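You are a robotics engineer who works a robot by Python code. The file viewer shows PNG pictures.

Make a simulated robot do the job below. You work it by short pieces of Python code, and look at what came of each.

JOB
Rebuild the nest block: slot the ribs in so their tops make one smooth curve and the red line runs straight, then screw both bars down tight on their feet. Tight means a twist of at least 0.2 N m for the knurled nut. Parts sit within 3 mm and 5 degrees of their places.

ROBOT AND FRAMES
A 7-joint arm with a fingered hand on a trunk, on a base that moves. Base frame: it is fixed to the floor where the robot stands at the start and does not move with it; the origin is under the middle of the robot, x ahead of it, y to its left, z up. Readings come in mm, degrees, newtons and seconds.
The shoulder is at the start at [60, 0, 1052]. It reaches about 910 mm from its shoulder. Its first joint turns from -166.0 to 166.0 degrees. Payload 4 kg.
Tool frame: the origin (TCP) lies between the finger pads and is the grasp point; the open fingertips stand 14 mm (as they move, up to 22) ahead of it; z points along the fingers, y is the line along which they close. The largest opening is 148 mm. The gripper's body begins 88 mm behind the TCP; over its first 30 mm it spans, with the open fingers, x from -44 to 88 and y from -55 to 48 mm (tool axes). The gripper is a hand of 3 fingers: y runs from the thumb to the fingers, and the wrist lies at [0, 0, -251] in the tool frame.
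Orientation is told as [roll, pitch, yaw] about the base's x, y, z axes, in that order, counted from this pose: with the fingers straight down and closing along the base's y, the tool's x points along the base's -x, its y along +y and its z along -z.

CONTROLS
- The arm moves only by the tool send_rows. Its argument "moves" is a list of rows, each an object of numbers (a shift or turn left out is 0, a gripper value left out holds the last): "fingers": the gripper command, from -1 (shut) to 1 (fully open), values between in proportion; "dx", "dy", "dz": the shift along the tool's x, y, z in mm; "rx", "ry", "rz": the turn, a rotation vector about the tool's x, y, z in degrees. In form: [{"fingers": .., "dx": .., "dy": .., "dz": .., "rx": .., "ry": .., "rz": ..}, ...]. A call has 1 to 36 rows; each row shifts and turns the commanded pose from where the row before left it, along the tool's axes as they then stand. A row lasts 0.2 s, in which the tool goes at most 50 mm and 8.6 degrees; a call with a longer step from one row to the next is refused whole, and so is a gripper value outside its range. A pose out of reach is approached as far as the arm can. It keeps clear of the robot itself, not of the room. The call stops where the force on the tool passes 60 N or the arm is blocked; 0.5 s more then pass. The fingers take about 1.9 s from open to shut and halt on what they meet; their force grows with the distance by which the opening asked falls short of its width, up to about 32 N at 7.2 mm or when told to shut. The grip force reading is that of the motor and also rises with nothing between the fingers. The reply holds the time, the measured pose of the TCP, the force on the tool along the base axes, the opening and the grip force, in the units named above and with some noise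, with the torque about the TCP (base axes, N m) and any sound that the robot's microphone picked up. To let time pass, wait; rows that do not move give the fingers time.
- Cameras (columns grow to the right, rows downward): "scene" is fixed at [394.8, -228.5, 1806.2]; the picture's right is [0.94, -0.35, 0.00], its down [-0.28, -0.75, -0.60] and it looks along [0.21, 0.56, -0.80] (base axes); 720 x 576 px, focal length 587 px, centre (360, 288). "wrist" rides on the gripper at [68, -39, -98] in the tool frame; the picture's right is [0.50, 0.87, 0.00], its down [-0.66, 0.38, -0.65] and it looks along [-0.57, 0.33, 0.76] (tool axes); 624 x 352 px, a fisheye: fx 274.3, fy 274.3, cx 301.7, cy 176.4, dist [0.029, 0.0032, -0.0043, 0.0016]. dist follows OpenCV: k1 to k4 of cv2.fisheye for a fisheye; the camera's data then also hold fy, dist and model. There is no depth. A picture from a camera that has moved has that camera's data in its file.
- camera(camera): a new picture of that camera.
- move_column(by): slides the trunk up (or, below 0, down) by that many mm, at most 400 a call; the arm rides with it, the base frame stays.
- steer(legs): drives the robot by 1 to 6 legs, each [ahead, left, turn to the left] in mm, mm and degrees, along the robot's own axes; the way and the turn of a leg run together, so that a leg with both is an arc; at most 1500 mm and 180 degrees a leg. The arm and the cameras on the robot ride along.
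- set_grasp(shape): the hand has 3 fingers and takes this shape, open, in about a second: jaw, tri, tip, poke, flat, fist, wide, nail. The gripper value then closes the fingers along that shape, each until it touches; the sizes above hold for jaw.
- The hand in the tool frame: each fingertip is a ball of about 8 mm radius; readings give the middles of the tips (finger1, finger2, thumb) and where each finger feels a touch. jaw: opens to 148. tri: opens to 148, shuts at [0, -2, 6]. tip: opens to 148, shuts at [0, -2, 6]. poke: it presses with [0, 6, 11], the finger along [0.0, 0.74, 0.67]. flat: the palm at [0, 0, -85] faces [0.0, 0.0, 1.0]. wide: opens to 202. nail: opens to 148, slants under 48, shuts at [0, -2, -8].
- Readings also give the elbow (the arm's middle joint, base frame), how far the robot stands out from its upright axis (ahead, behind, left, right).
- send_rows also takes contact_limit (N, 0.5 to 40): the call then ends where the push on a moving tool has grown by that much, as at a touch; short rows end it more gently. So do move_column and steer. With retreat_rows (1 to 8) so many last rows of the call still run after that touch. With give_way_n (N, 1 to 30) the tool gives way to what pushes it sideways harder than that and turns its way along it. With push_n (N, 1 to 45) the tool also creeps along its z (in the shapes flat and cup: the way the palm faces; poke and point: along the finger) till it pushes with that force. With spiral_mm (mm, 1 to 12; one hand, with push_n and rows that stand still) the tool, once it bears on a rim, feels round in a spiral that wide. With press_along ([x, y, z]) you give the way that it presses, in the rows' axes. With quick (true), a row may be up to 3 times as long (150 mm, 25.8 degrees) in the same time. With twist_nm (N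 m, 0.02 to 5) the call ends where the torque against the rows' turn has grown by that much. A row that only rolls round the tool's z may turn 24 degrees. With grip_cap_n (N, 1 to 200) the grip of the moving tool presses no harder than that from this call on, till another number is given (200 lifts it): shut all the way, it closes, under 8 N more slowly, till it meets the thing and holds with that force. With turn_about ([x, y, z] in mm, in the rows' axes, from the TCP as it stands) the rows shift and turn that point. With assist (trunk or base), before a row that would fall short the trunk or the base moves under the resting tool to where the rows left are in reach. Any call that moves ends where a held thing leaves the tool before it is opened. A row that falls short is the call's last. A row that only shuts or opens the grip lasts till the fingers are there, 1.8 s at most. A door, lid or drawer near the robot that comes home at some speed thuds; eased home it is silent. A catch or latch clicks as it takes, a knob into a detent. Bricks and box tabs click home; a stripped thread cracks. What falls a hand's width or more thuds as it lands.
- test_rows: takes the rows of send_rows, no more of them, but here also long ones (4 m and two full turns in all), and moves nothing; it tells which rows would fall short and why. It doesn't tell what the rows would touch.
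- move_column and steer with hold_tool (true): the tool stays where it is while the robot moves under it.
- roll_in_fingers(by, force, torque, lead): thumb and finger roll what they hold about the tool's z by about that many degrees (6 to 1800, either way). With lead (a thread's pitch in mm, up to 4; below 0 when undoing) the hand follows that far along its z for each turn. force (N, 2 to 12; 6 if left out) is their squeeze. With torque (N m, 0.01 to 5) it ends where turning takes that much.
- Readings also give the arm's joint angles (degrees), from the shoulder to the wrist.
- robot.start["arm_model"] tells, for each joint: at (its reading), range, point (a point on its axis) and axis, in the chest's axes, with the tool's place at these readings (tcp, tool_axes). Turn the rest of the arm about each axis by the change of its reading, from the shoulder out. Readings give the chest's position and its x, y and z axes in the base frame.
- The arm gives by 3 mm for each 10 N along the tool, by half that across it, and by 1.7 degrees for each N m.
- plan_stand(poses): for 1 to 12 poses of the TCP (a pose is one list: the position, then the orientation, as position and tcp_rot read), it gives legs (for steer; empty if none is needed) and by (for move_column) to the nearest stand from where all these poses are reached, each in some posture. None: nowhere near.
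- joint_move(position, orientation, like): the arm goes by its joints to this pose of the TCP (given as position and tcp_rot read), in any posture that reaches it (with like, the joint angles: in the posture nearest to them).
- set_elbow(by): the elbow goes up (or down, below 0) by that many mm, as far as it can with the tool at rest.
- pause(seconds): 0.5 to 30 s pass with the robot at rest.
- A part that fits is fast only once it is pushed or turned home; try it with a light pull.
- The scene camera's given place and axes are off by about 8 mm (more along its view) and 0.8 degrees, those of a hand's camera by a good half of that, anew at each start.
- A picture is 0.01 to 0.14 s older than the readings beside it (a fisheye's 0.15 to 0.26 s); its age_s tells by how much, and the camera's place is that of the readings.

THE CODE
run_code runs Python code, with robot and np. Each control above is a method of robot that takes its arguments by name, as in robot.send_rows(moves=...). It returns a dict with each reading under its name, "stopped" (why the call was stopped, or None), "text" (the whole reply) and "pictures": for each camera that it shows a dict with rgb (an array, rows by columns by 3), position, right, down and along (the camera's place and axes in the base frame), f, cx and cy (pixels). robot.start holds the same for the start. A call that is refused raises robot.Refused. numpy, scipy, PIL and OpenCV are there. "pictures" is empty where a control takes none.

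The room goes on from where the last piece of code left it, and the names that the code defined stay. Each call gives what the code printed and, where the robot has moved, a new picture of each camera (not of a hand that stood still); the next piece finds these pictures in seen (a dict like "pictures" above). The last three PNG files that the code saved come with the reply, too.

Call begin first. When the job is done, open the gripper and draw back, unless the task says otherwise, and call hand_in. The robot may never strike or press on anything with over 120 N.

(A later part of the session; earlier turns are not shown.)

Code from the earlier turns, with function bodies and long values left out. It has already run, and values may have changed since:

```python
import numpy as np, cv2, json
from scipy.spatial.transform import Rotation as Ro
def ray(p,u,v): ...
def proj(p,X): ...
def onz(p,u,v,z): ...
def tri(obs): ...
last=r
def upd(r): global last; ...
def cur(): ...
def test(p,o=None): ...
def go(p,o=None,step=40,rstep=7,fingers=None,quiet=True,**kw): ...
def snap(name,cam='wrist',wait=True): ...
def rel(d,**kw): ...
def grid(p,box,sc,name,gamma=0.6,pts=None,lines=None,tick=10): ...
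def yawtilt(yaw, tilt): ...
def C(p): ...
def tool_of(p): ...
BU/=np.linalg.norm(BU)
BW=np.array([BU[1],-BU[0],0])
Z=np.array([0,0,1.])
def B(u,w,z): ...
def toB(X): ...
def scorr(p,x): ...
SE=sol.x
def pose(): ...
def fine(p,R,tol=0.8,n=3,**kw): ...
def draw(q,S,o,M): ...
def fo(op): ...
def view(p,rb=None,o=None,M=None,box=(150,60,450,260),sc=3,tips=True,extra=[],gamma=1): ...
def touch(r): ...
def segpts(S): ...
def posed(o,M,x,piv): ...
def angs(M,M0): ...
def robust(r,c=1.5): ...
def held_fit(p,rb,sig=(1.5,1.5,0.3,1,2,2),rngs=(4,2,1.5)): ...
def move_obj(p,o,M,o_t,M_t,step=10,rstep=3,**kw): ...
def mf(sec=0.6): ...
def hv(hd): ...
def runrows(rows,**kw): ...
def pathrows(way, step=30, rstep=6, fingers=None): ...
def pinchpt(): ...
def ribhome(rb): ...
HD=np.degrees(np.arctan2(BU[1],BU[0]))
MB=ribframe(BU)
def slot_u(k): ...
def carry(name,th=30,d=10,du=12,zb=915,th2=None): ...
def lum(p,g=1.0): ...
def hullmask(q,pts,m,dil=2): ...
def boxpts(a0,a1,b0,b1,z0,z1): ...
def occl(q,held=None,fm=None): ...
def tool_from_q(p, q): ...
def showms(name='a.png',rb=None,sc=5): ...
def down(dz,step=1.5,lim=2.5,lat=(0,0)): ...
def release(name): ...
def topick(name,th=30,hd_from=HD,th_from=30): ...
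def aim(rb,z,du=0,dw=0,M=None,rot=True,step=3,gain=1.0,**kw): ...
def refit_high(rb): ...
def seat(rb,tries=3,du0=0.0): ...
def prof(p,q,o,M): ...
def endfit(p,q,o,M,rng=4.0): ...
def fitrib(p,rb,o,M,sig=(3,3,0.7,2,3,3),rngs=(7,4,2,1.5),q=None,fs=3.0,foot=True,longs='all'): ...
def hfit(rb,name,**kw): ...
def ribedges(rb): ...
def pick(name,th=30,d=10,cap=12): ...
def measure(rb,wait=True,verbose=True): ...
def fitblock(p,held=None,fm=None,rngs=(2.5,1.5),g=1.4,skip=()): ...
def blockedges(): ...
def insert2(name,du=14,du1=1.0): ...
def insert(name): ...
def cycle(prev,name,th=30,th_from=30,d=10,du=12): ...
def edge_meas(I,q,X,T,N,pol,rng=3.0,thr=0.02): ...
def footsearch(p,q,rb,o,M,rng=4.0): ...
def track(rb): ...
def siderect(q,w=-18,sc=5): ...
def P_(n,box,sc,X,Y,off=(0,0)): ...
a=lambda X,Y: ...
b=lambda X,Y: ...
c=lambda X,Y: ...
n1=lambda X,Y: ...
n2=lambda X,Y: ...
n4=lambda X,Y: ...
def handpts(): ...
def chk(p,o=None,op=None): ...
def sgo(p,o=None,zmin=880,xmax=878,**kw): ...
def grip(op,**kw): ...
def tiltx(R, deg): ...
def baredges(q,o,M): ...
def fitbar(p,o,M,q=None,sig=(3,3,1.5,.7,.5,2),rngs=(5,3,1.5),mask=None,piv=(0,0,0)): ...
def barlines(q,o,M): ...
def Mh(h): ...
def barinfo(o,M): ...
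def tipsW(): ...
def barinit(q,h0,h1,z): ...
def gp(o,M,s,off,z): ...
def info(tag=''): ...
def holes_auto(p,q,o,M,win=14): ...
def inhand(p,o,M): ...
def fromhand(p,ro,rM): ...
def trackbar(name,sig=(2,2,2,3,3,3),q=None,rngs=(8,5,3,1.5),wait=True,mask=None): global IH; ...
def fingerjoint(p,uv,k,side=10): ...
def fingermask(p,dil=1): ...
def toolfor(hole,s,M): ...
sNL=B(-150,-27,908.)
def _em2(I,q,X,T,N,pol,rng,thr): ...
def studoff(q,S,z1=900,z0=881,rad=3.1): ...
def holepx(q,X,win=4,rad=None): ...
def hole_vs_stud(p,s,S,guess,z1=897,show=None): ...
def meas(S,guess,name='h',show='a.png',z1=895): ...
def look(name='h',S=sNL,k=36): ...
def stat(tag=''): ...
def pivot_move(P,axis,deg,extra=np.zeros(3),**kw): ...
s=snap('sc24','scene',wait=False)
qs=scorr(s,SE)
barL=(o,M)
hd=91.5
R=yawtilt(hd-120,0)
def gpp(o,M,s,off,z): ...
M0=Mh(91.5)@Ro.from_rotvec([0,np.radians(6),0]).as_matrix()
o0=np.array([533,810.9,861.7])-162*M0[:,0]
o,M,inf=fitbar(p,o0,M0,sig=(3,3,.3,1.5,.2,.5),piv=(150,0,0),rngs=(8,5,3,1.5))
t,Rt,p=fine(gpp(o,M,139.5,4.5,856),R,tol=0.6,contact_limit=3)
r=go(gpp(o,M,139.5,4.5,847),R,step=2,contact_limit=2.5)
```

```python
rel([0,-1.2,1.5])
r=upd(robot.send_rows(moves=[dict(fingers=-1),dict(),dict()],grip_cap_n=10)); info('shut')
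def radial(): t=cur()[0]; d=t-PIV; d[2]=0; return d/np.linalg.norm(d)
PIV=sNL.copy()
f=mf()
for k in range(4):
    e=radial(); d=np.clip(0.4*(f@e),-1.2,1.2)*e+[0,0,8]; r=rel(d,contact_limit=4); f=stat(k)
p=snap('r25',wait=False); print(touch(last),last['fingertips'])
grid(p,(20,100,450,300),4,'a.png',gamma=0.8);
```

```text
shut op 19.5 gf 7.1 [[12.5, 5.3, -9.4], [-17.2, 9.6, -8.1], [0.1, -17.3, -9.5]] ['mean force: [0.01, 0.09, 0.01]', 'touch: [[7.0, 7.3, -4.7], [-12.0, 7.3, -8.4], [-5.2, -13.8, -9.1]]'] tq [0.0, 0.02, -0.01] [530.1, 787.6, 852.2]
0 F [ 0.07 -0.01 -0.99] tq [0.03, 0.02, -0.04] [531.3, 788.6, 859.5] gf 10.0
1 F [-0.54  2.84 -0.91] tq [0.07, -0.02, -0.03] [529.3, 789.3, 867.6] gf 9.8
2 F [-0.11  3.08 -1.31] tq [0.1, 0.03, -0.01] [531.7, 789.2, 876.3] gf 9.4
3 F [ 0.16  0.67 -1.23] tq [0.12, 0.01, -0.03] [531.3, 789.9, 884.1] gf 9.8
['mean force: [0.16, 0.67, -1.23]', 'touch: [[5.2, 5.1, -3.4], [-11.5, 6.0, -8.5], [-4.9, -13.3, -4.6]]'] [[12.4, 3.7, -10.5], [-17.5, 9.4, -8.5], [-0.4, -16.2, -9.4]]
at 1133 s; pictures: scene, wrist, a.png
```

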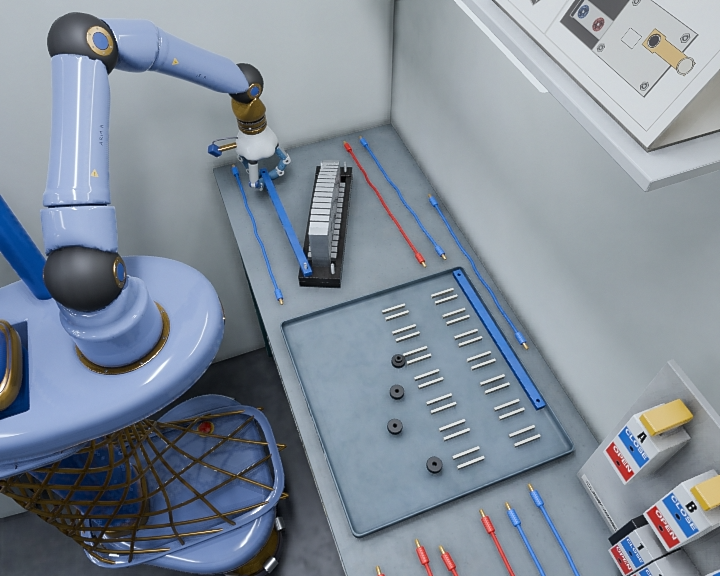

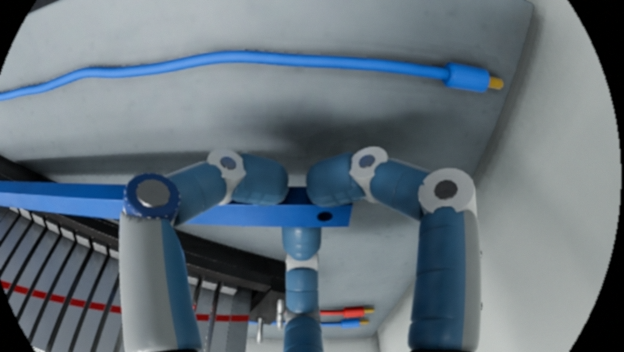

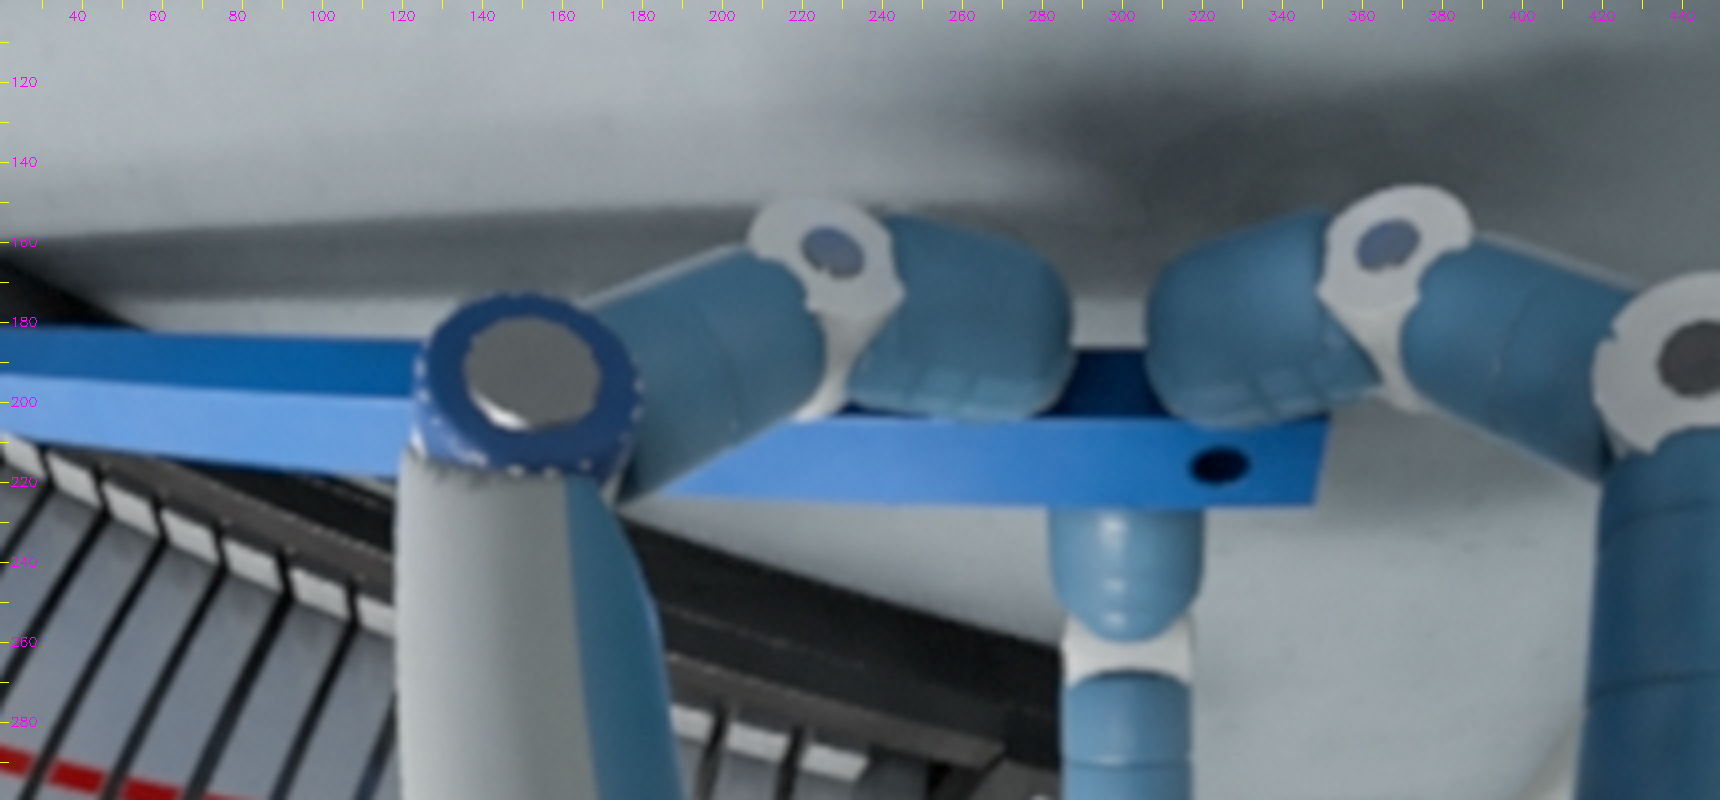

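```python
for k in range(3):
    t,R=cur(); e=radial(); ax=np.cross(e,Z)   # +angle about ax lifts the radial direction
    d=(np.clip(0.4*(f@e),-1.2,1.2)-0.4)*e+[0,0,(907.8-t[2])/(3-k)]
    r=go(t+d,Ro.from_rotvec(ax*np.radians(1.0)).as_matrix()@R,step=4,contact_limit=4); f=stat(k)
p=snap('r26',wait=False); t,Rt=tool_of(p); print(touch(last),last['fingertips'])
e=radial(); hd=np.degrees(np.arctan2(e[1],e[0]))-1; M0=Mh(hd)@Ro.from_rotvec([0,-np.radians(5.6),0]).as_matrix()
o0=np.r_[sNL[:2],892.2]+150*M0[:,0]
o,M,inf=fitbar(p,o0,M0,sig=(1,1,1,3,1,1.5),piv=(-150,0,0),rngs=(8,5,3,1.5)); print(barinfo(o,M),inf['res'],toB(o-150*M[:,0]),o+150*M[:,0],M.T@(t-o))
grid(p,(20,100,450,300),4,'a.png',gamma=0.8,lines=barlines(C(p),o,M));
s=snap('sc26','scene',wait=False); grid(s,(230,150,350,300),6,'b.png',gamma=0.8,lines=barlines(scorr(s,SE),o,M));
```

```text
0 F [ 0.15  0.23 -1.29] tq [0.11, 0.0, -0.03] [530.1, 789.1, 891.3] gf 10.2
1 F [-0.17 -0.93 -1.29] tq [0.1, -0.01, -0.03] [530.9, 789.5, 901.2] gf 9.6
go [530.93 788.73 907.8 ] err [ 1.17  1.67 -1.7 ] 0.61
2 F [ 0.1   2.27 -1.46] tq [0.1, 0.05, -0.04] [532.0, 790.3, 906.0] gf 10.0
['mean force: [0.1, 2.27, -1.46]', 'touch: [[5.2, 5.0, -4.4], [-12.8, 6.2, -8.7], [-4.9, -13.2, -4.3]]'] [[12.2, 3.3, -11.3], [-17.5, 9.4, -8.5], [0.3, -16.6, -9.1]]
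{'o': array([532.55, 645.89, 913.64]), 'hd': np.float64(93.43), 'pitch': np.float64(6.98), 'roll': np.float64(0.53)} {0: (29, -0.35, 0.94), 3: (23, 0.02, 0.13), 4: (21, -0.22, 0.29), 5: (3, 0.06, 0.16), 101: (1, -0.24, 0.0)} [-153.64  -25.78  895.42] [523.63 794.51 931.86] [141.67  -6.01 -24.64]
at 1138 s; pictures: scene, wrist, a.png, b.png
```

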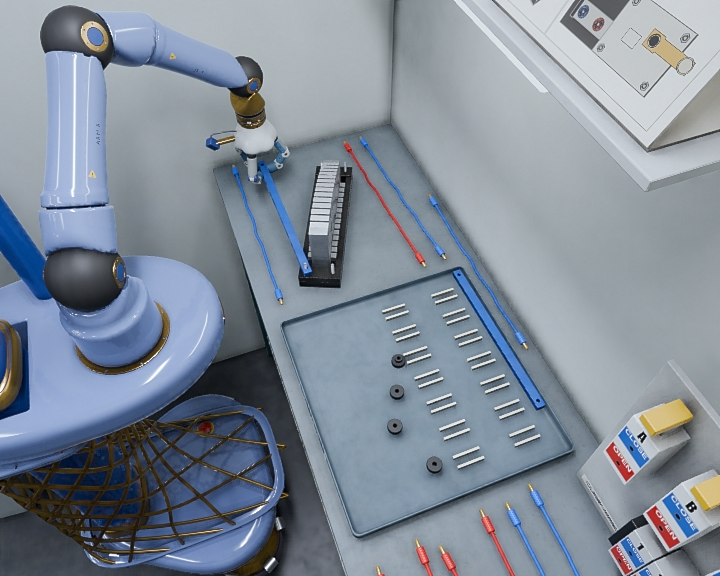

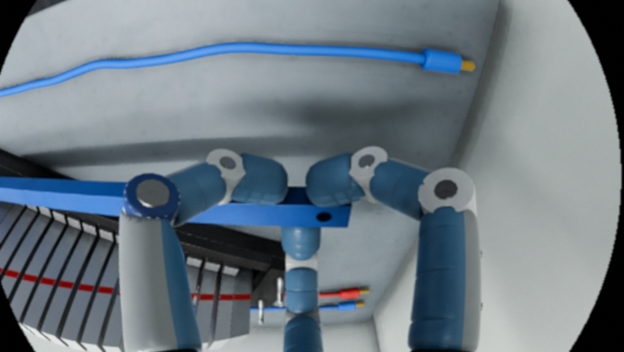

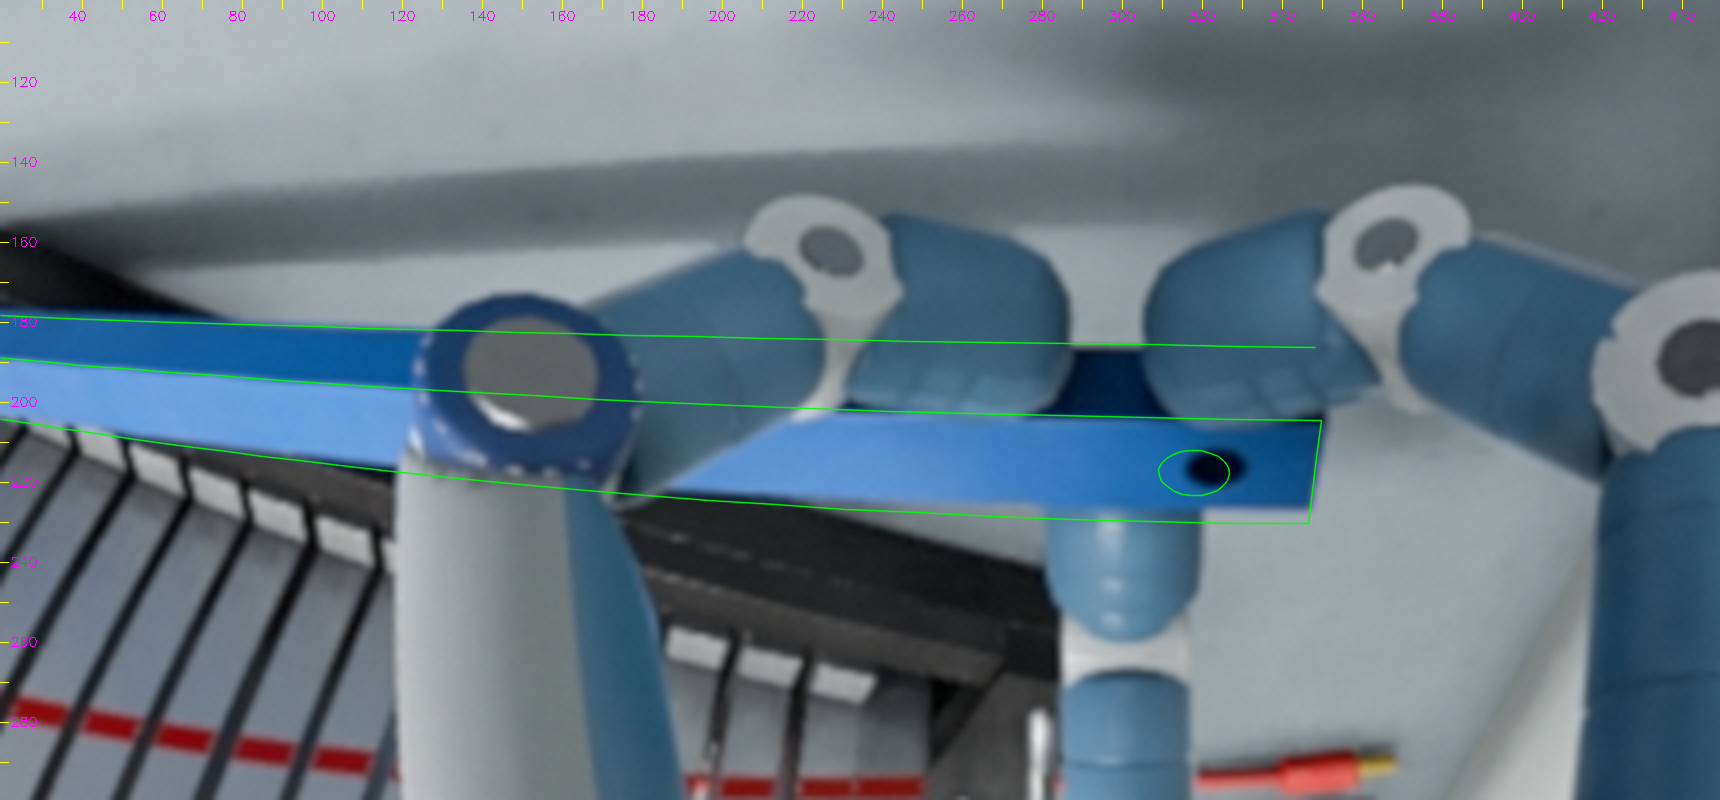

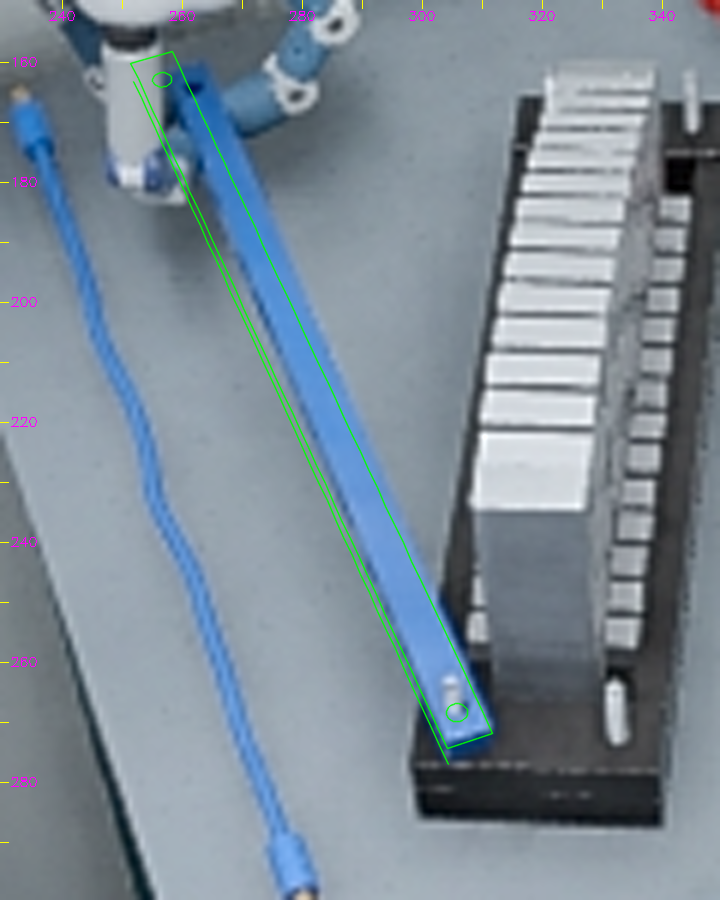

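```python
qs=scorr(s,SE); q=C(p)
hs,_=holepx(qs,onz(qs,261.8,164.3,921),win=1); hw,_=holepx(q,onz(q,324,216.3,921),win=2)
X,e_=tri([(q,*hw),(qs,*hs)]); print(hw,hs,X,e_,'in tool',Rt.T@(X-t),'dist',np.linalg.norm((X-sNL)[:2]))
F2=np.array([np.cos(np.radians(150)),np.sin(np.radians(150)),0])
o_,d_=ray(q,*hw); o_=Rt.T@(o_-t); d_=Rt.T@d_; Hh=o_+d_*(5.8-o_@F2)/(d_@F2); print('by side offset',Hh,t+Rt@Hh)
def swing(deg,z,n,lim=4):
    global f
    for k in range(n):
        t,R=cur(); e=radial(); Rr=Mh(deg/n)
        tn=PIV+Rr@(t-PIV)+np.clip(0.4*(f@e),-1.2,1.2)*e; tn[2]=z
        r=go(tn,Rr@R,step=5,rstep=1.5,contact_limit=lim); f=stat(k)
        if r['stopped']: return r
Xh=t+Rt@Hh; hdn=np.degrees(np.arctan2(*(Xh-sNL)[[1,0]])); print(hdn)
swing(-(hdn-HD-4),908,7)
p=snap('r27',wait=False); t,Rt=tool_of(p); print(toB(t+Rt@Hh),touch(last))
grid(p,(150,60,450,300),5,'a.png',gamma=0.6,lines=[proj(C(p),np.linspace(B(150,w,881),B(150,w,908),4)) for w in(-27,27)]+[proj(C(p),np.linspace(B(100,-41.5,881),B(164.7,-41.5,881),8)),proj(C(p),np.linspace(B(164.7,41.5,881),B(164.7,-41.5,881),8))]);
```

```text
[322.87 216.73] [261.84 164.26] [535.29 798.34 921.06] [array([-0.3, -0.4]), array([ 0. , -0.1])] in tool [ -0.36  10.95 -14.28] dist 297.33116616274515
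by side offset [ -0.32  11.05 -14.51] [535.3  798.44 921.29]
91.26316601299668
0 F [ 0.12 -1.68 -1.27] tq [0.1, 0.0, -0.02] [545.9, 791.0, 908.8] gf 9.5
1 F [ 0.07  0.94 -0.97] tq [0.08, -0.02, -0.01] [560.9, 789.7, 906.6] gf 10.5
2 F [ 0.18  2.29 -1.07] tq [0.13, 0.04, -0.05] [578.4, 788.2, 908.5] gf 9.7
3 F [ 0.    1.48 -1.33] tq [0.1, -0.01, -0.05] [593.0, 786.4, 908.7] gf 10.3
4 F [-1.21 -2.66 -1.46] tq [0.1, -0.03, -0.03] [610.7, 784.1, 906.9] gf 10.1
5 F [ 0.36  2.41 -1.16] tq [0.08, -0.01, -0.03] [624.4, 779.5, 908.8] gf 10.0
6 F [-0.16 -0.03 -1.21] tq [0.04, -0.04, -0.04] [638.8, 774.2, 907.8] gf 9.4
[148.55 -47.69 923.45] ['mean force: [-0.16, -0.03, -1.21]', 'touch: [[5.8, 4.2, -5.6], [-13.6, 6.2, -8.4], [-4.3, -13.1, -5.3]]']
at 1151 s; pictures: scene, wrist, a.png
```

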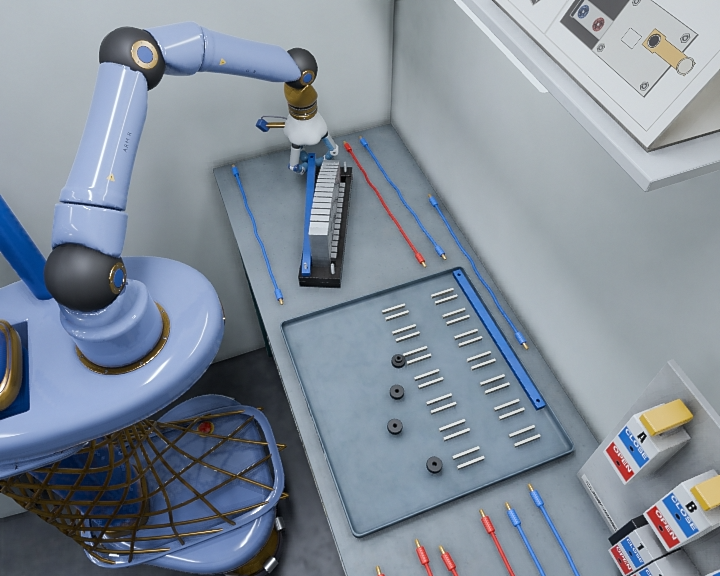

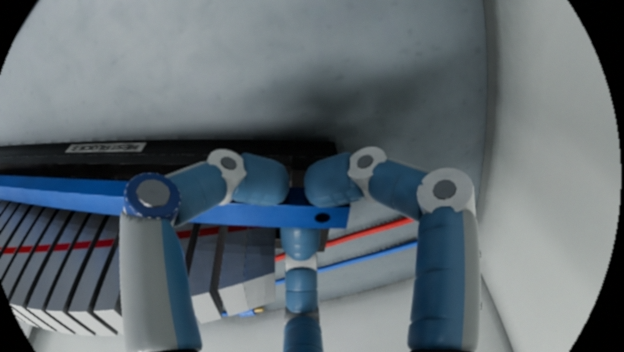

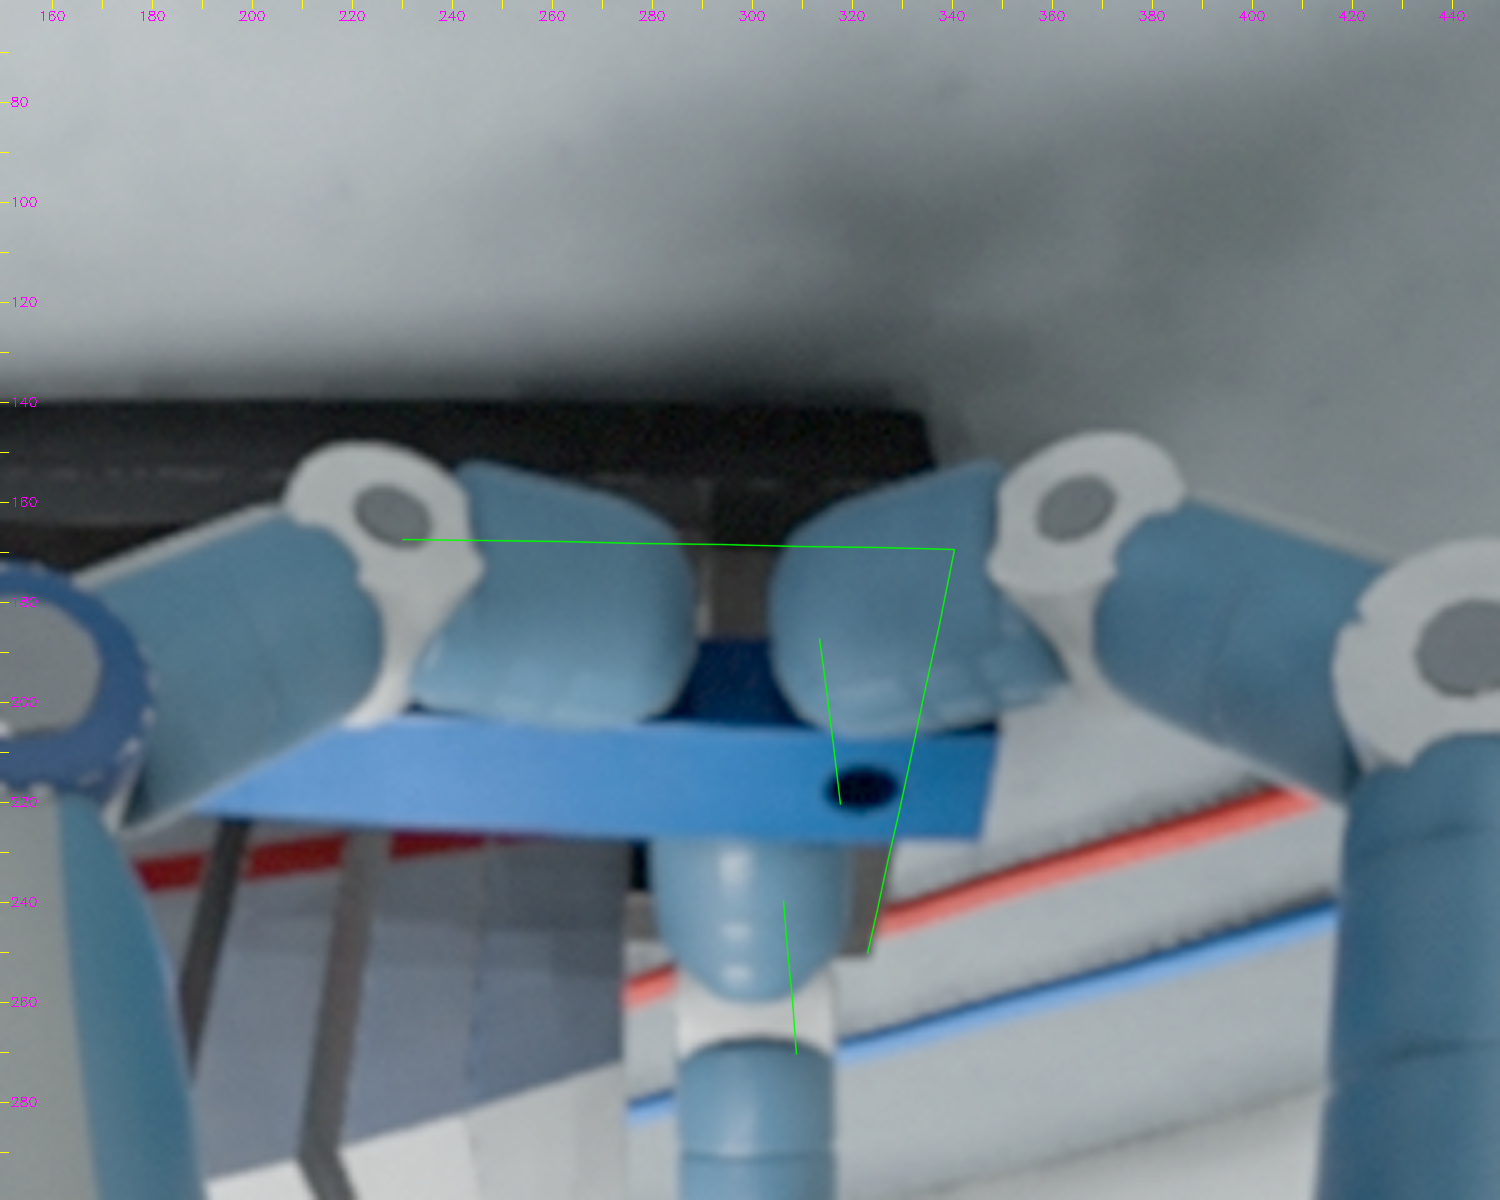

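```python
def holeB(name='h'):
    global Hh
    p=snap(name); t,Rt=tool_of(p); q=C(p); hw,c=holepx(q,t+Rt@Hh,win=4)
    o_,d_=ray(q,*hw); o_=Rt.T@(o_-t); d_=Rt.T@d_; Hh=o_+d_*(5.8-o_@F2)/(d_@F2)
    print('hole',toB(t+Rt@Hh),hw,round(c,2)); return toB(t+Rt@Hh),p
swing(-3.3,908,2,lim=3)
h,p=holeB()
for k in range(3):
    dw=-26.6-h[1]
    if abs(dw)<0.6: break
    r=rel(BW*dw*0.85+BU*np.clip(0.4*(f@BU),-1,1),contact_limit=2); f=stat(); h,p=holeB()
s=snap('sc27','scene',wait=False)
def blines(q): return [proj(q,np.linspace(B(150,w,881),B(150,w,908),4)) for w in(-27,27)]+[proj(q,np.linspace(B(100,-41.5,851.5),B(164.7,-41.5,851.5),8)),proj(q,np.linspace(B(164.7,41.5,881),B(164.7,-41.5,881),8)),proj(q,np.linspace(B(126,-18,900),B(126,-18,939),8))]
grid(p,(150,100,450,300),5,'a.png',gamma=0.6,lines=blines(C(p)));
grid(s,(290,140,360,290),7,'b.png',gamma=0.8);
```

```text
0 F [ 0.33  1.86 -1.31] tq [0.08, -0.01, -0.05] [646.6, 770.8, 909.1] gf 10.2
go [654.59 768.36 908.  ] err [-2.79  0.74  0.1 ] 0.51
1 F [-0.12 -0.14 -1.05] tq [0.09, -0.06, -0.06] [651.6, 769.4, 908.2] gf 9.9
hole [147.15 -32.49 923.02] [321.35 217.66] 0.37
 F [-0.95 -0.03 -0.78] tq [0.06, -0.06, -0.09] [658.9, 767.5, 908.8] gf 9.6
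hole [147.64 -26.15 923.44] [321.11 218.05] 0.32
at 1157 s; pictures: scene, wrist, a.png, b.png
```

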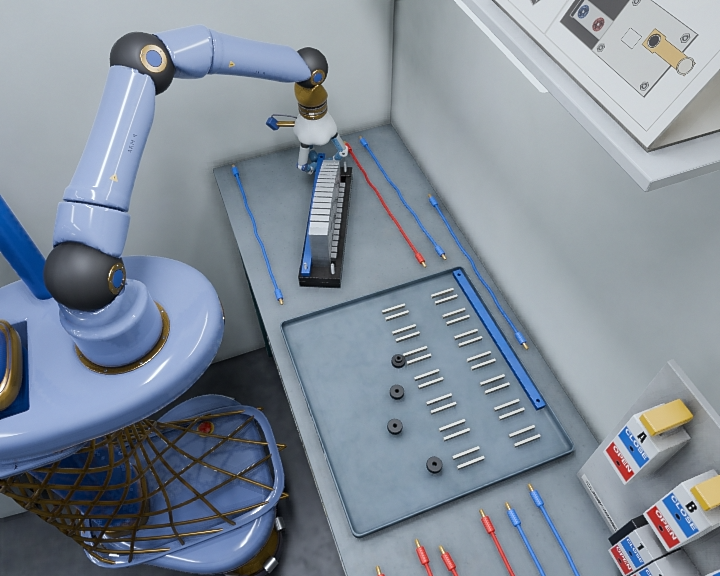

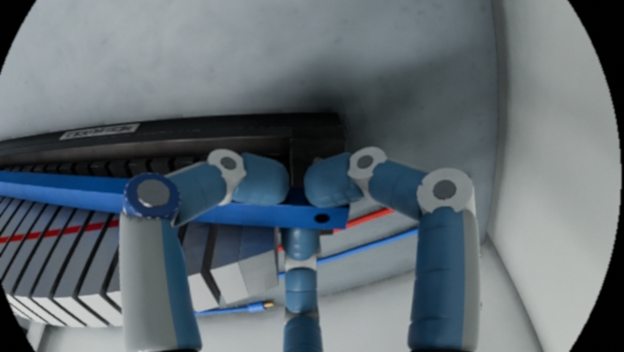

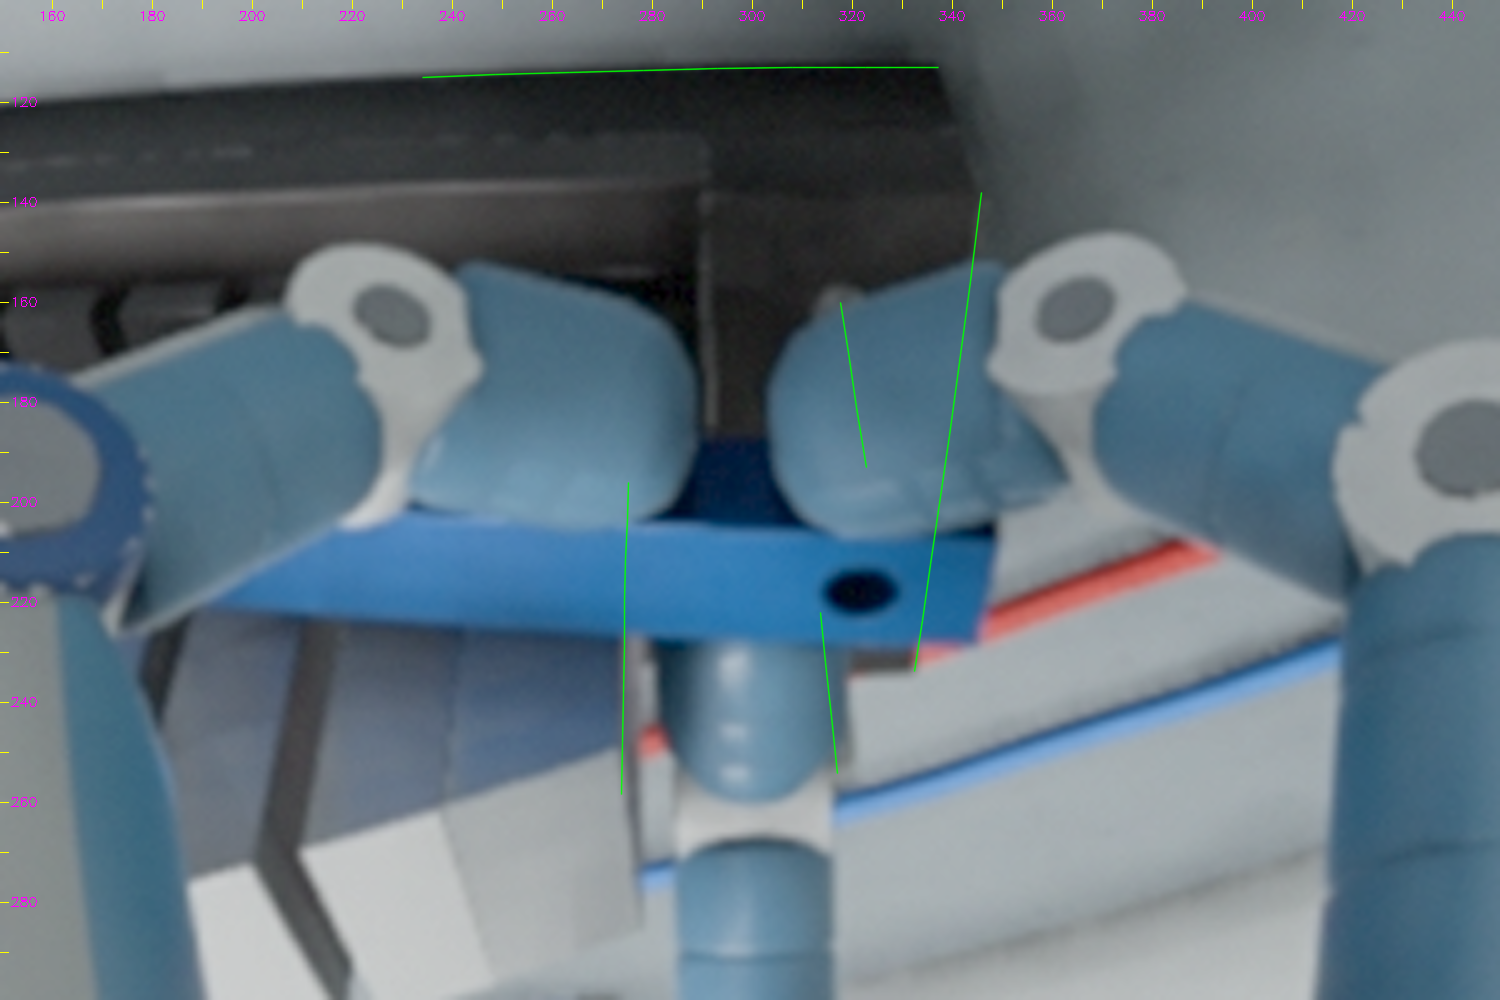

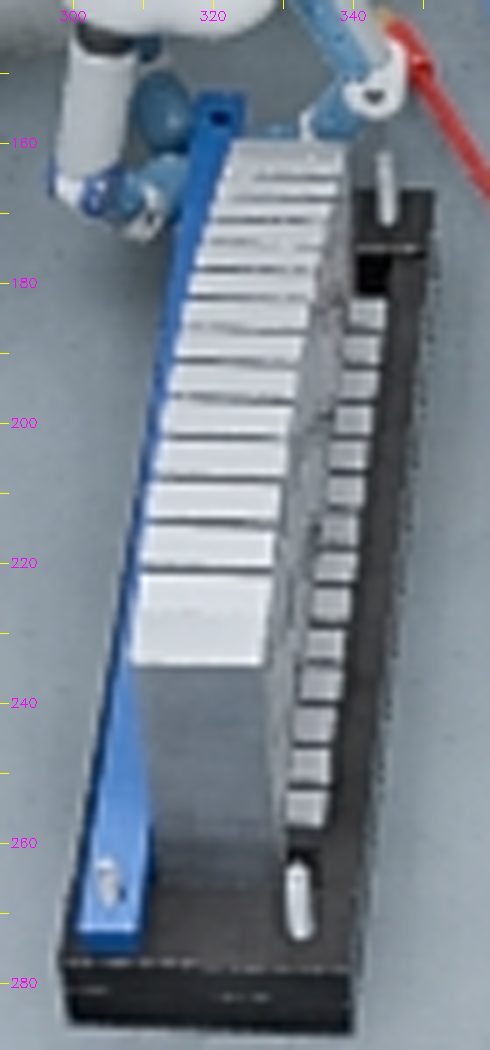

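```python
r=rel(-0.7*BW+1.2*BU-2*Z,contact_limit=3); f=stat(); print(MB.T@f); h,p=holeB()
for k in range(5):
    fu=f@BU+0.7; r=rel(BU*np.clip(0.4*fu,-1,1)+BW*np.clip(0.5*(f@BW),-1,1)-2.5*Z,contact_limit=3); f=stat(k); print(MB.T@f); h,p=holeB()
    if f[2]>0.3 or r['stopped']: break
grid(p,(150,100,450,300),5,'a.png',gamma=0.6,lines=blines(C(p)));
```

```text
F [-1.08 -1.77 -1.4 ] tq [0.05, -0.06, -0.05] [658.4, 766.9, 905.8] gf 10.0
[-2.06 -0.25 -1.4 ]
hole [148.   -26.65 921.57] [320.5  217.83] 0.37
0 F [-0.57 -0.74 -1.17] tq [0.09, -0.01, -0.03] [657.3, 767.5, 904.2] gf 10.4
[-0.91 -0.21 -1.17]
hole [148.72 -27.44 918.89] [321.05 217.63] 0.37
1 F [ 0.24  1.25 -0.63] tq [0.05, -0.01, -0.01] [657.2, 768.1, 902.1] gf 9.9
[ 1.24 -0.3  -0.63]
hole [147.65 -26.45 917.71] [321.24 217.67] 0.34
2 F [-1.33 -0.96 -0.88] tq [0.01, -0.03, -0.03] [658.2, 767.6, 898.8] gf 10.0
[-1.42 -0.81 -0.88]
hole [148.47 -27.34 912.62] [321.3 217.4] 0.35
3 F [-0.46 -0.2  -1.2 ] tq [0.04, -0.03, -0.04] [657.9, 767.8, 895.1] gf 9.7
[-0.37 -0.34 -1.2 ]
hole [148.73 -27.64 910.84] [321.56 217.93] 0.26
4 F [ 1.61 -1.08 -0.46] tq [0.02, -0.04, -0.02] [657.7, 768.7, 893.0] gf 9.8
[-0.32  1.91 -0.46]
hole [148.3  -27.52 907.59] [322.81 215.93] 0.13
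at 1168 s; pictures: scene, wrist, a.png
```

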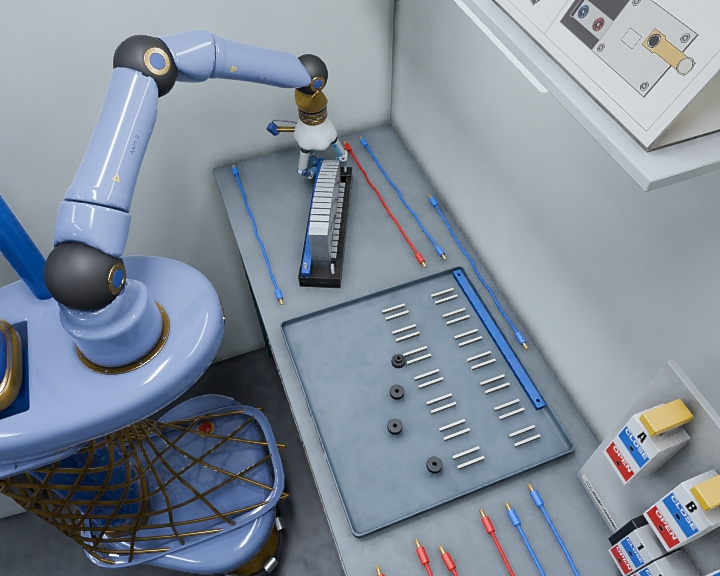

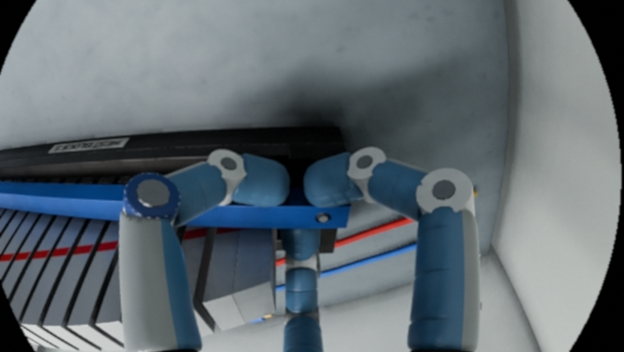

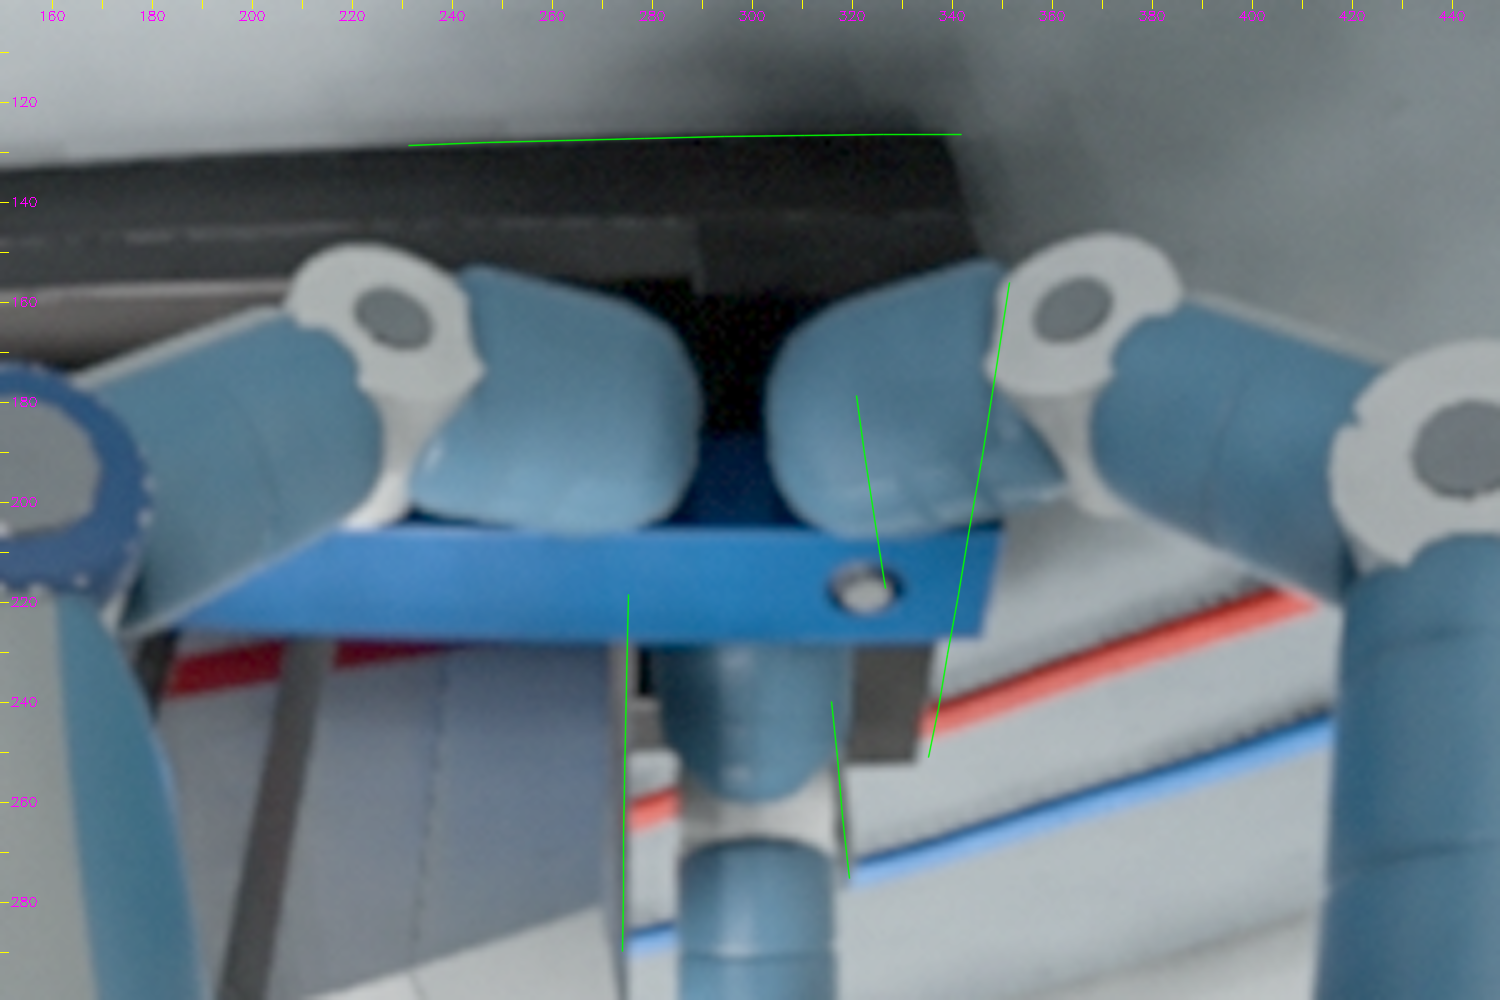

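```python
for k in range(4):
    r=rel(BU*np.clip(0.4*(f@BU),-1,1)+BW*np.clip(0.45*(f@BW),-1,1)-2.6*Z,contact_limit=3); f=stat(k); print(MB.T@f,touch(last))
    if f[2]>0.5 or r['stopped']: break
p=snap('r28',wait=False)
grid(p,(150,100,450,300),5,'a.png',gamma=0.6);
```

```text
0 F [-0.55 -0.42 -0.73] tq [0.04, 0.02, -0.07] [658.3, 767.5, 888.4] gf 10.5
[-0.61 -0.33 -0.73] ['mean force: [-0.55, -0.42, -0.73]', 'touch: [[4.9, 3.7, -4.7], [-13.5, 6.1, -9.2], [-5.1, -13.2, -7.6]]']
1 F [-0.4  -0.19 -1.19] tq [0.02, -0.05, -0.08] [658.7, 767.1, 886.1] gf 9.9
[-0.34 -0.29 -1.19] ['mean force: [-0.4, -0.19, -1.19]', 'touch: [[4.6, 4.4, -5.1], [-12.2, 6.5, -8.6], [-5.7, -13.6, -8.6]]']
2 F [-0.26 -0.03 -1.16] tq [-0.03, 0.02, -0.08] [657.3, 768.7, 885.1] gf 9.9
[-0.13 -0.22 -1.16] ['mean force: [-0.26, -0.03, -1.16]', 'touch: [[4.4, 3.2, -4.6], [-13.4, 5.2, -9.1], [-4.5, -13.2, -8.2]]']
3 F [-0.09 -0.34 -1.07] tq [0.0, 0.0, -0.07] [657.9, 767.9, 882.5] gf 10.0
[-0.35  0.06 -1.07] ['mean force: [-0.09, -0.34, -1.07]', 'touch: [[5.2, 3.8, -4.5], [-12.5, 6.1, -7.9], [-4.7, -13.0, -8.6]]']
at 1173 s; pictures: scene, wrist, a.png
```

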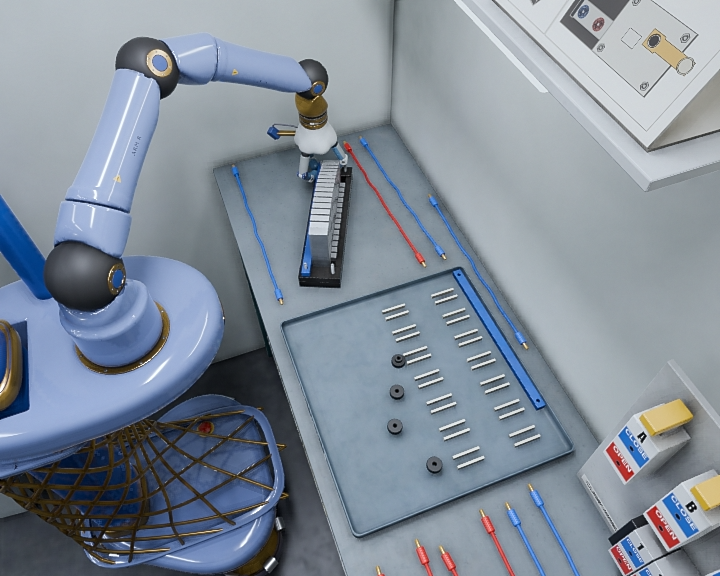

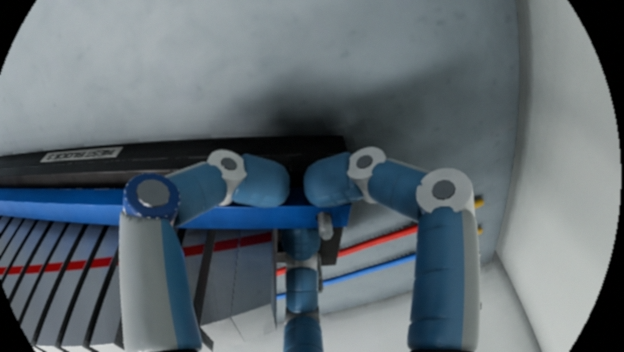

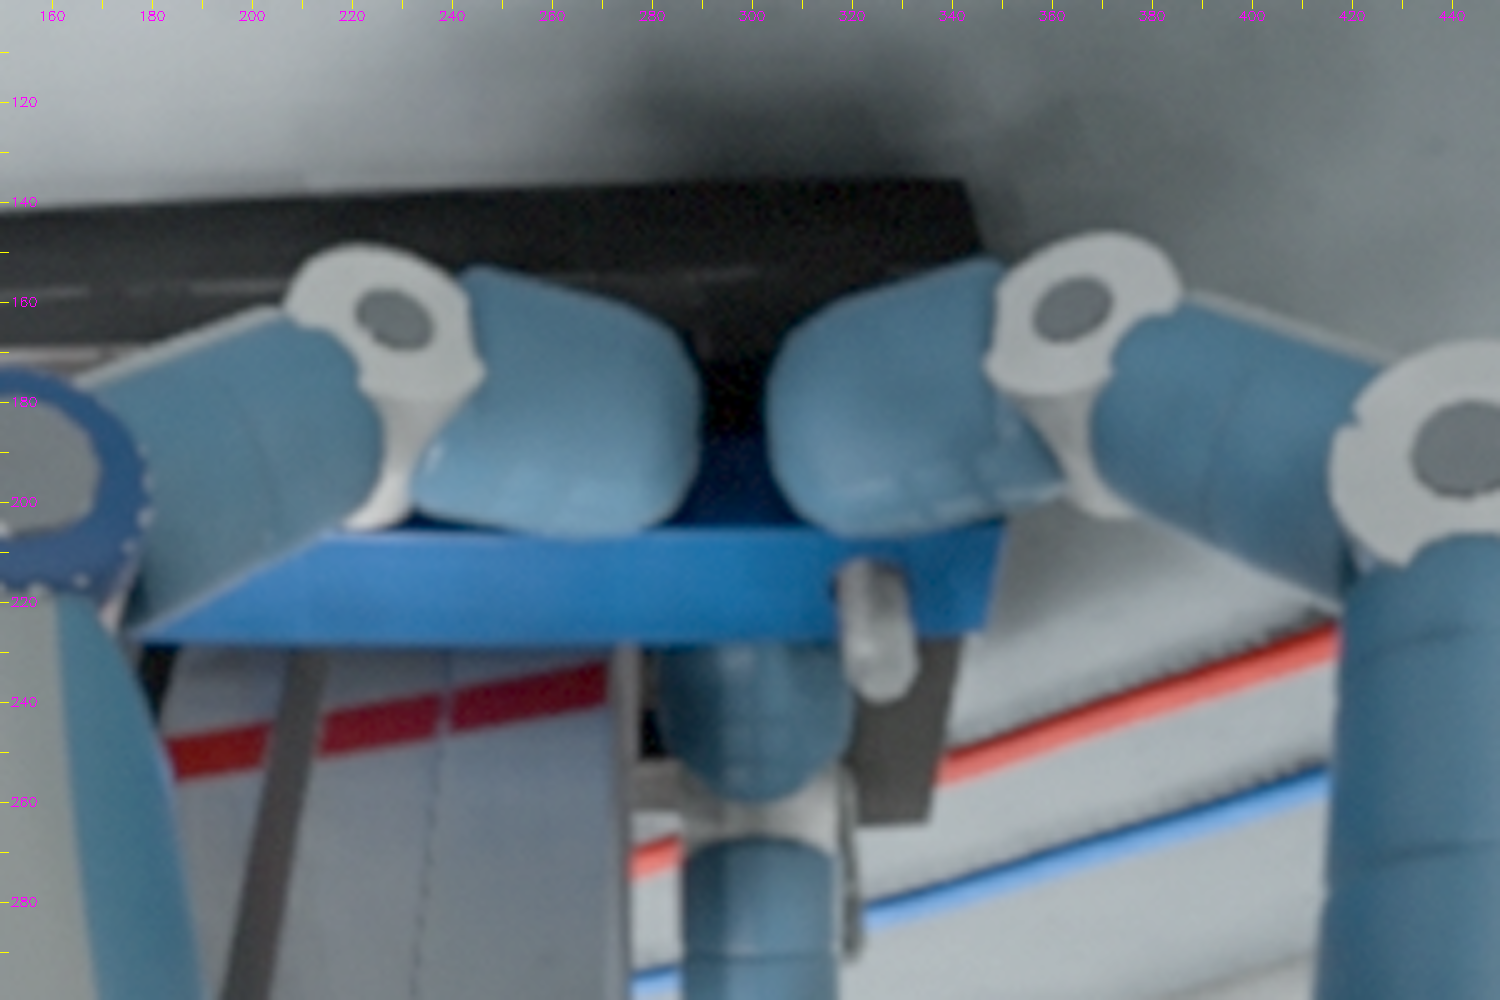

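```python
r=grip(28); info('open')
r=rel(4*Z+0.8*BW,contact_limit=2); print(r['stopped']); r=rel(12*Z,contact_limit=2); print(r['stopped']); r=rel(25*Z+3*BU,contact_limit=3); print(r['stopped'])
t,R=cur(); go(t+[0,0,85]); grip(100)
sgo(B(60,-110,1000),yawtilt(-54.5,0)); sgo(B(0,-115,925),yawtilt(-54.5,15)); p=snap('r29')
o,M,inf=fitbar(p,B(0,-27,891.),Mh(HD),sig=(1,.5,2,.5,.5,.2)); print(barinfo(o,M),toB(o),inf['res'])
grid(p,(60,100,560,352),3.5,'a.png',gamma=0.6);
```

```text
open op 28.0 gf 0.1 [[19.5, 11.4, -8.5], [-19.6, 11.9, -7.8], [-0.5, -21.5, -8.3]] ['mean force: [-0.29, 0.16, 0.11]'] tq [0.01, -0.01, 0.01] [658.0, 768.2, 882.2]
None
None
None
go [ 553.24  726.61 1000.  ] err [-0.84  2.79 -2.  ] 0.54
go [523.85 674.06 925.  ] err [-2.95 -0.46  5.  ] 0.52
{'o': array([603.44, 637.86, 892.55]), 'hd': np.float64(65.53), 'pitch': np.float64(0.94), 'roll': np.float64(-0.33)} [ -0.   -27.56 892.55] {0: (13, -1.35, 0.25), 3: (30, 0.44, 0.76), 4: (46, -0.19, 0.49)}
at 1183 s; pictures: scene, wrist, a.png
```

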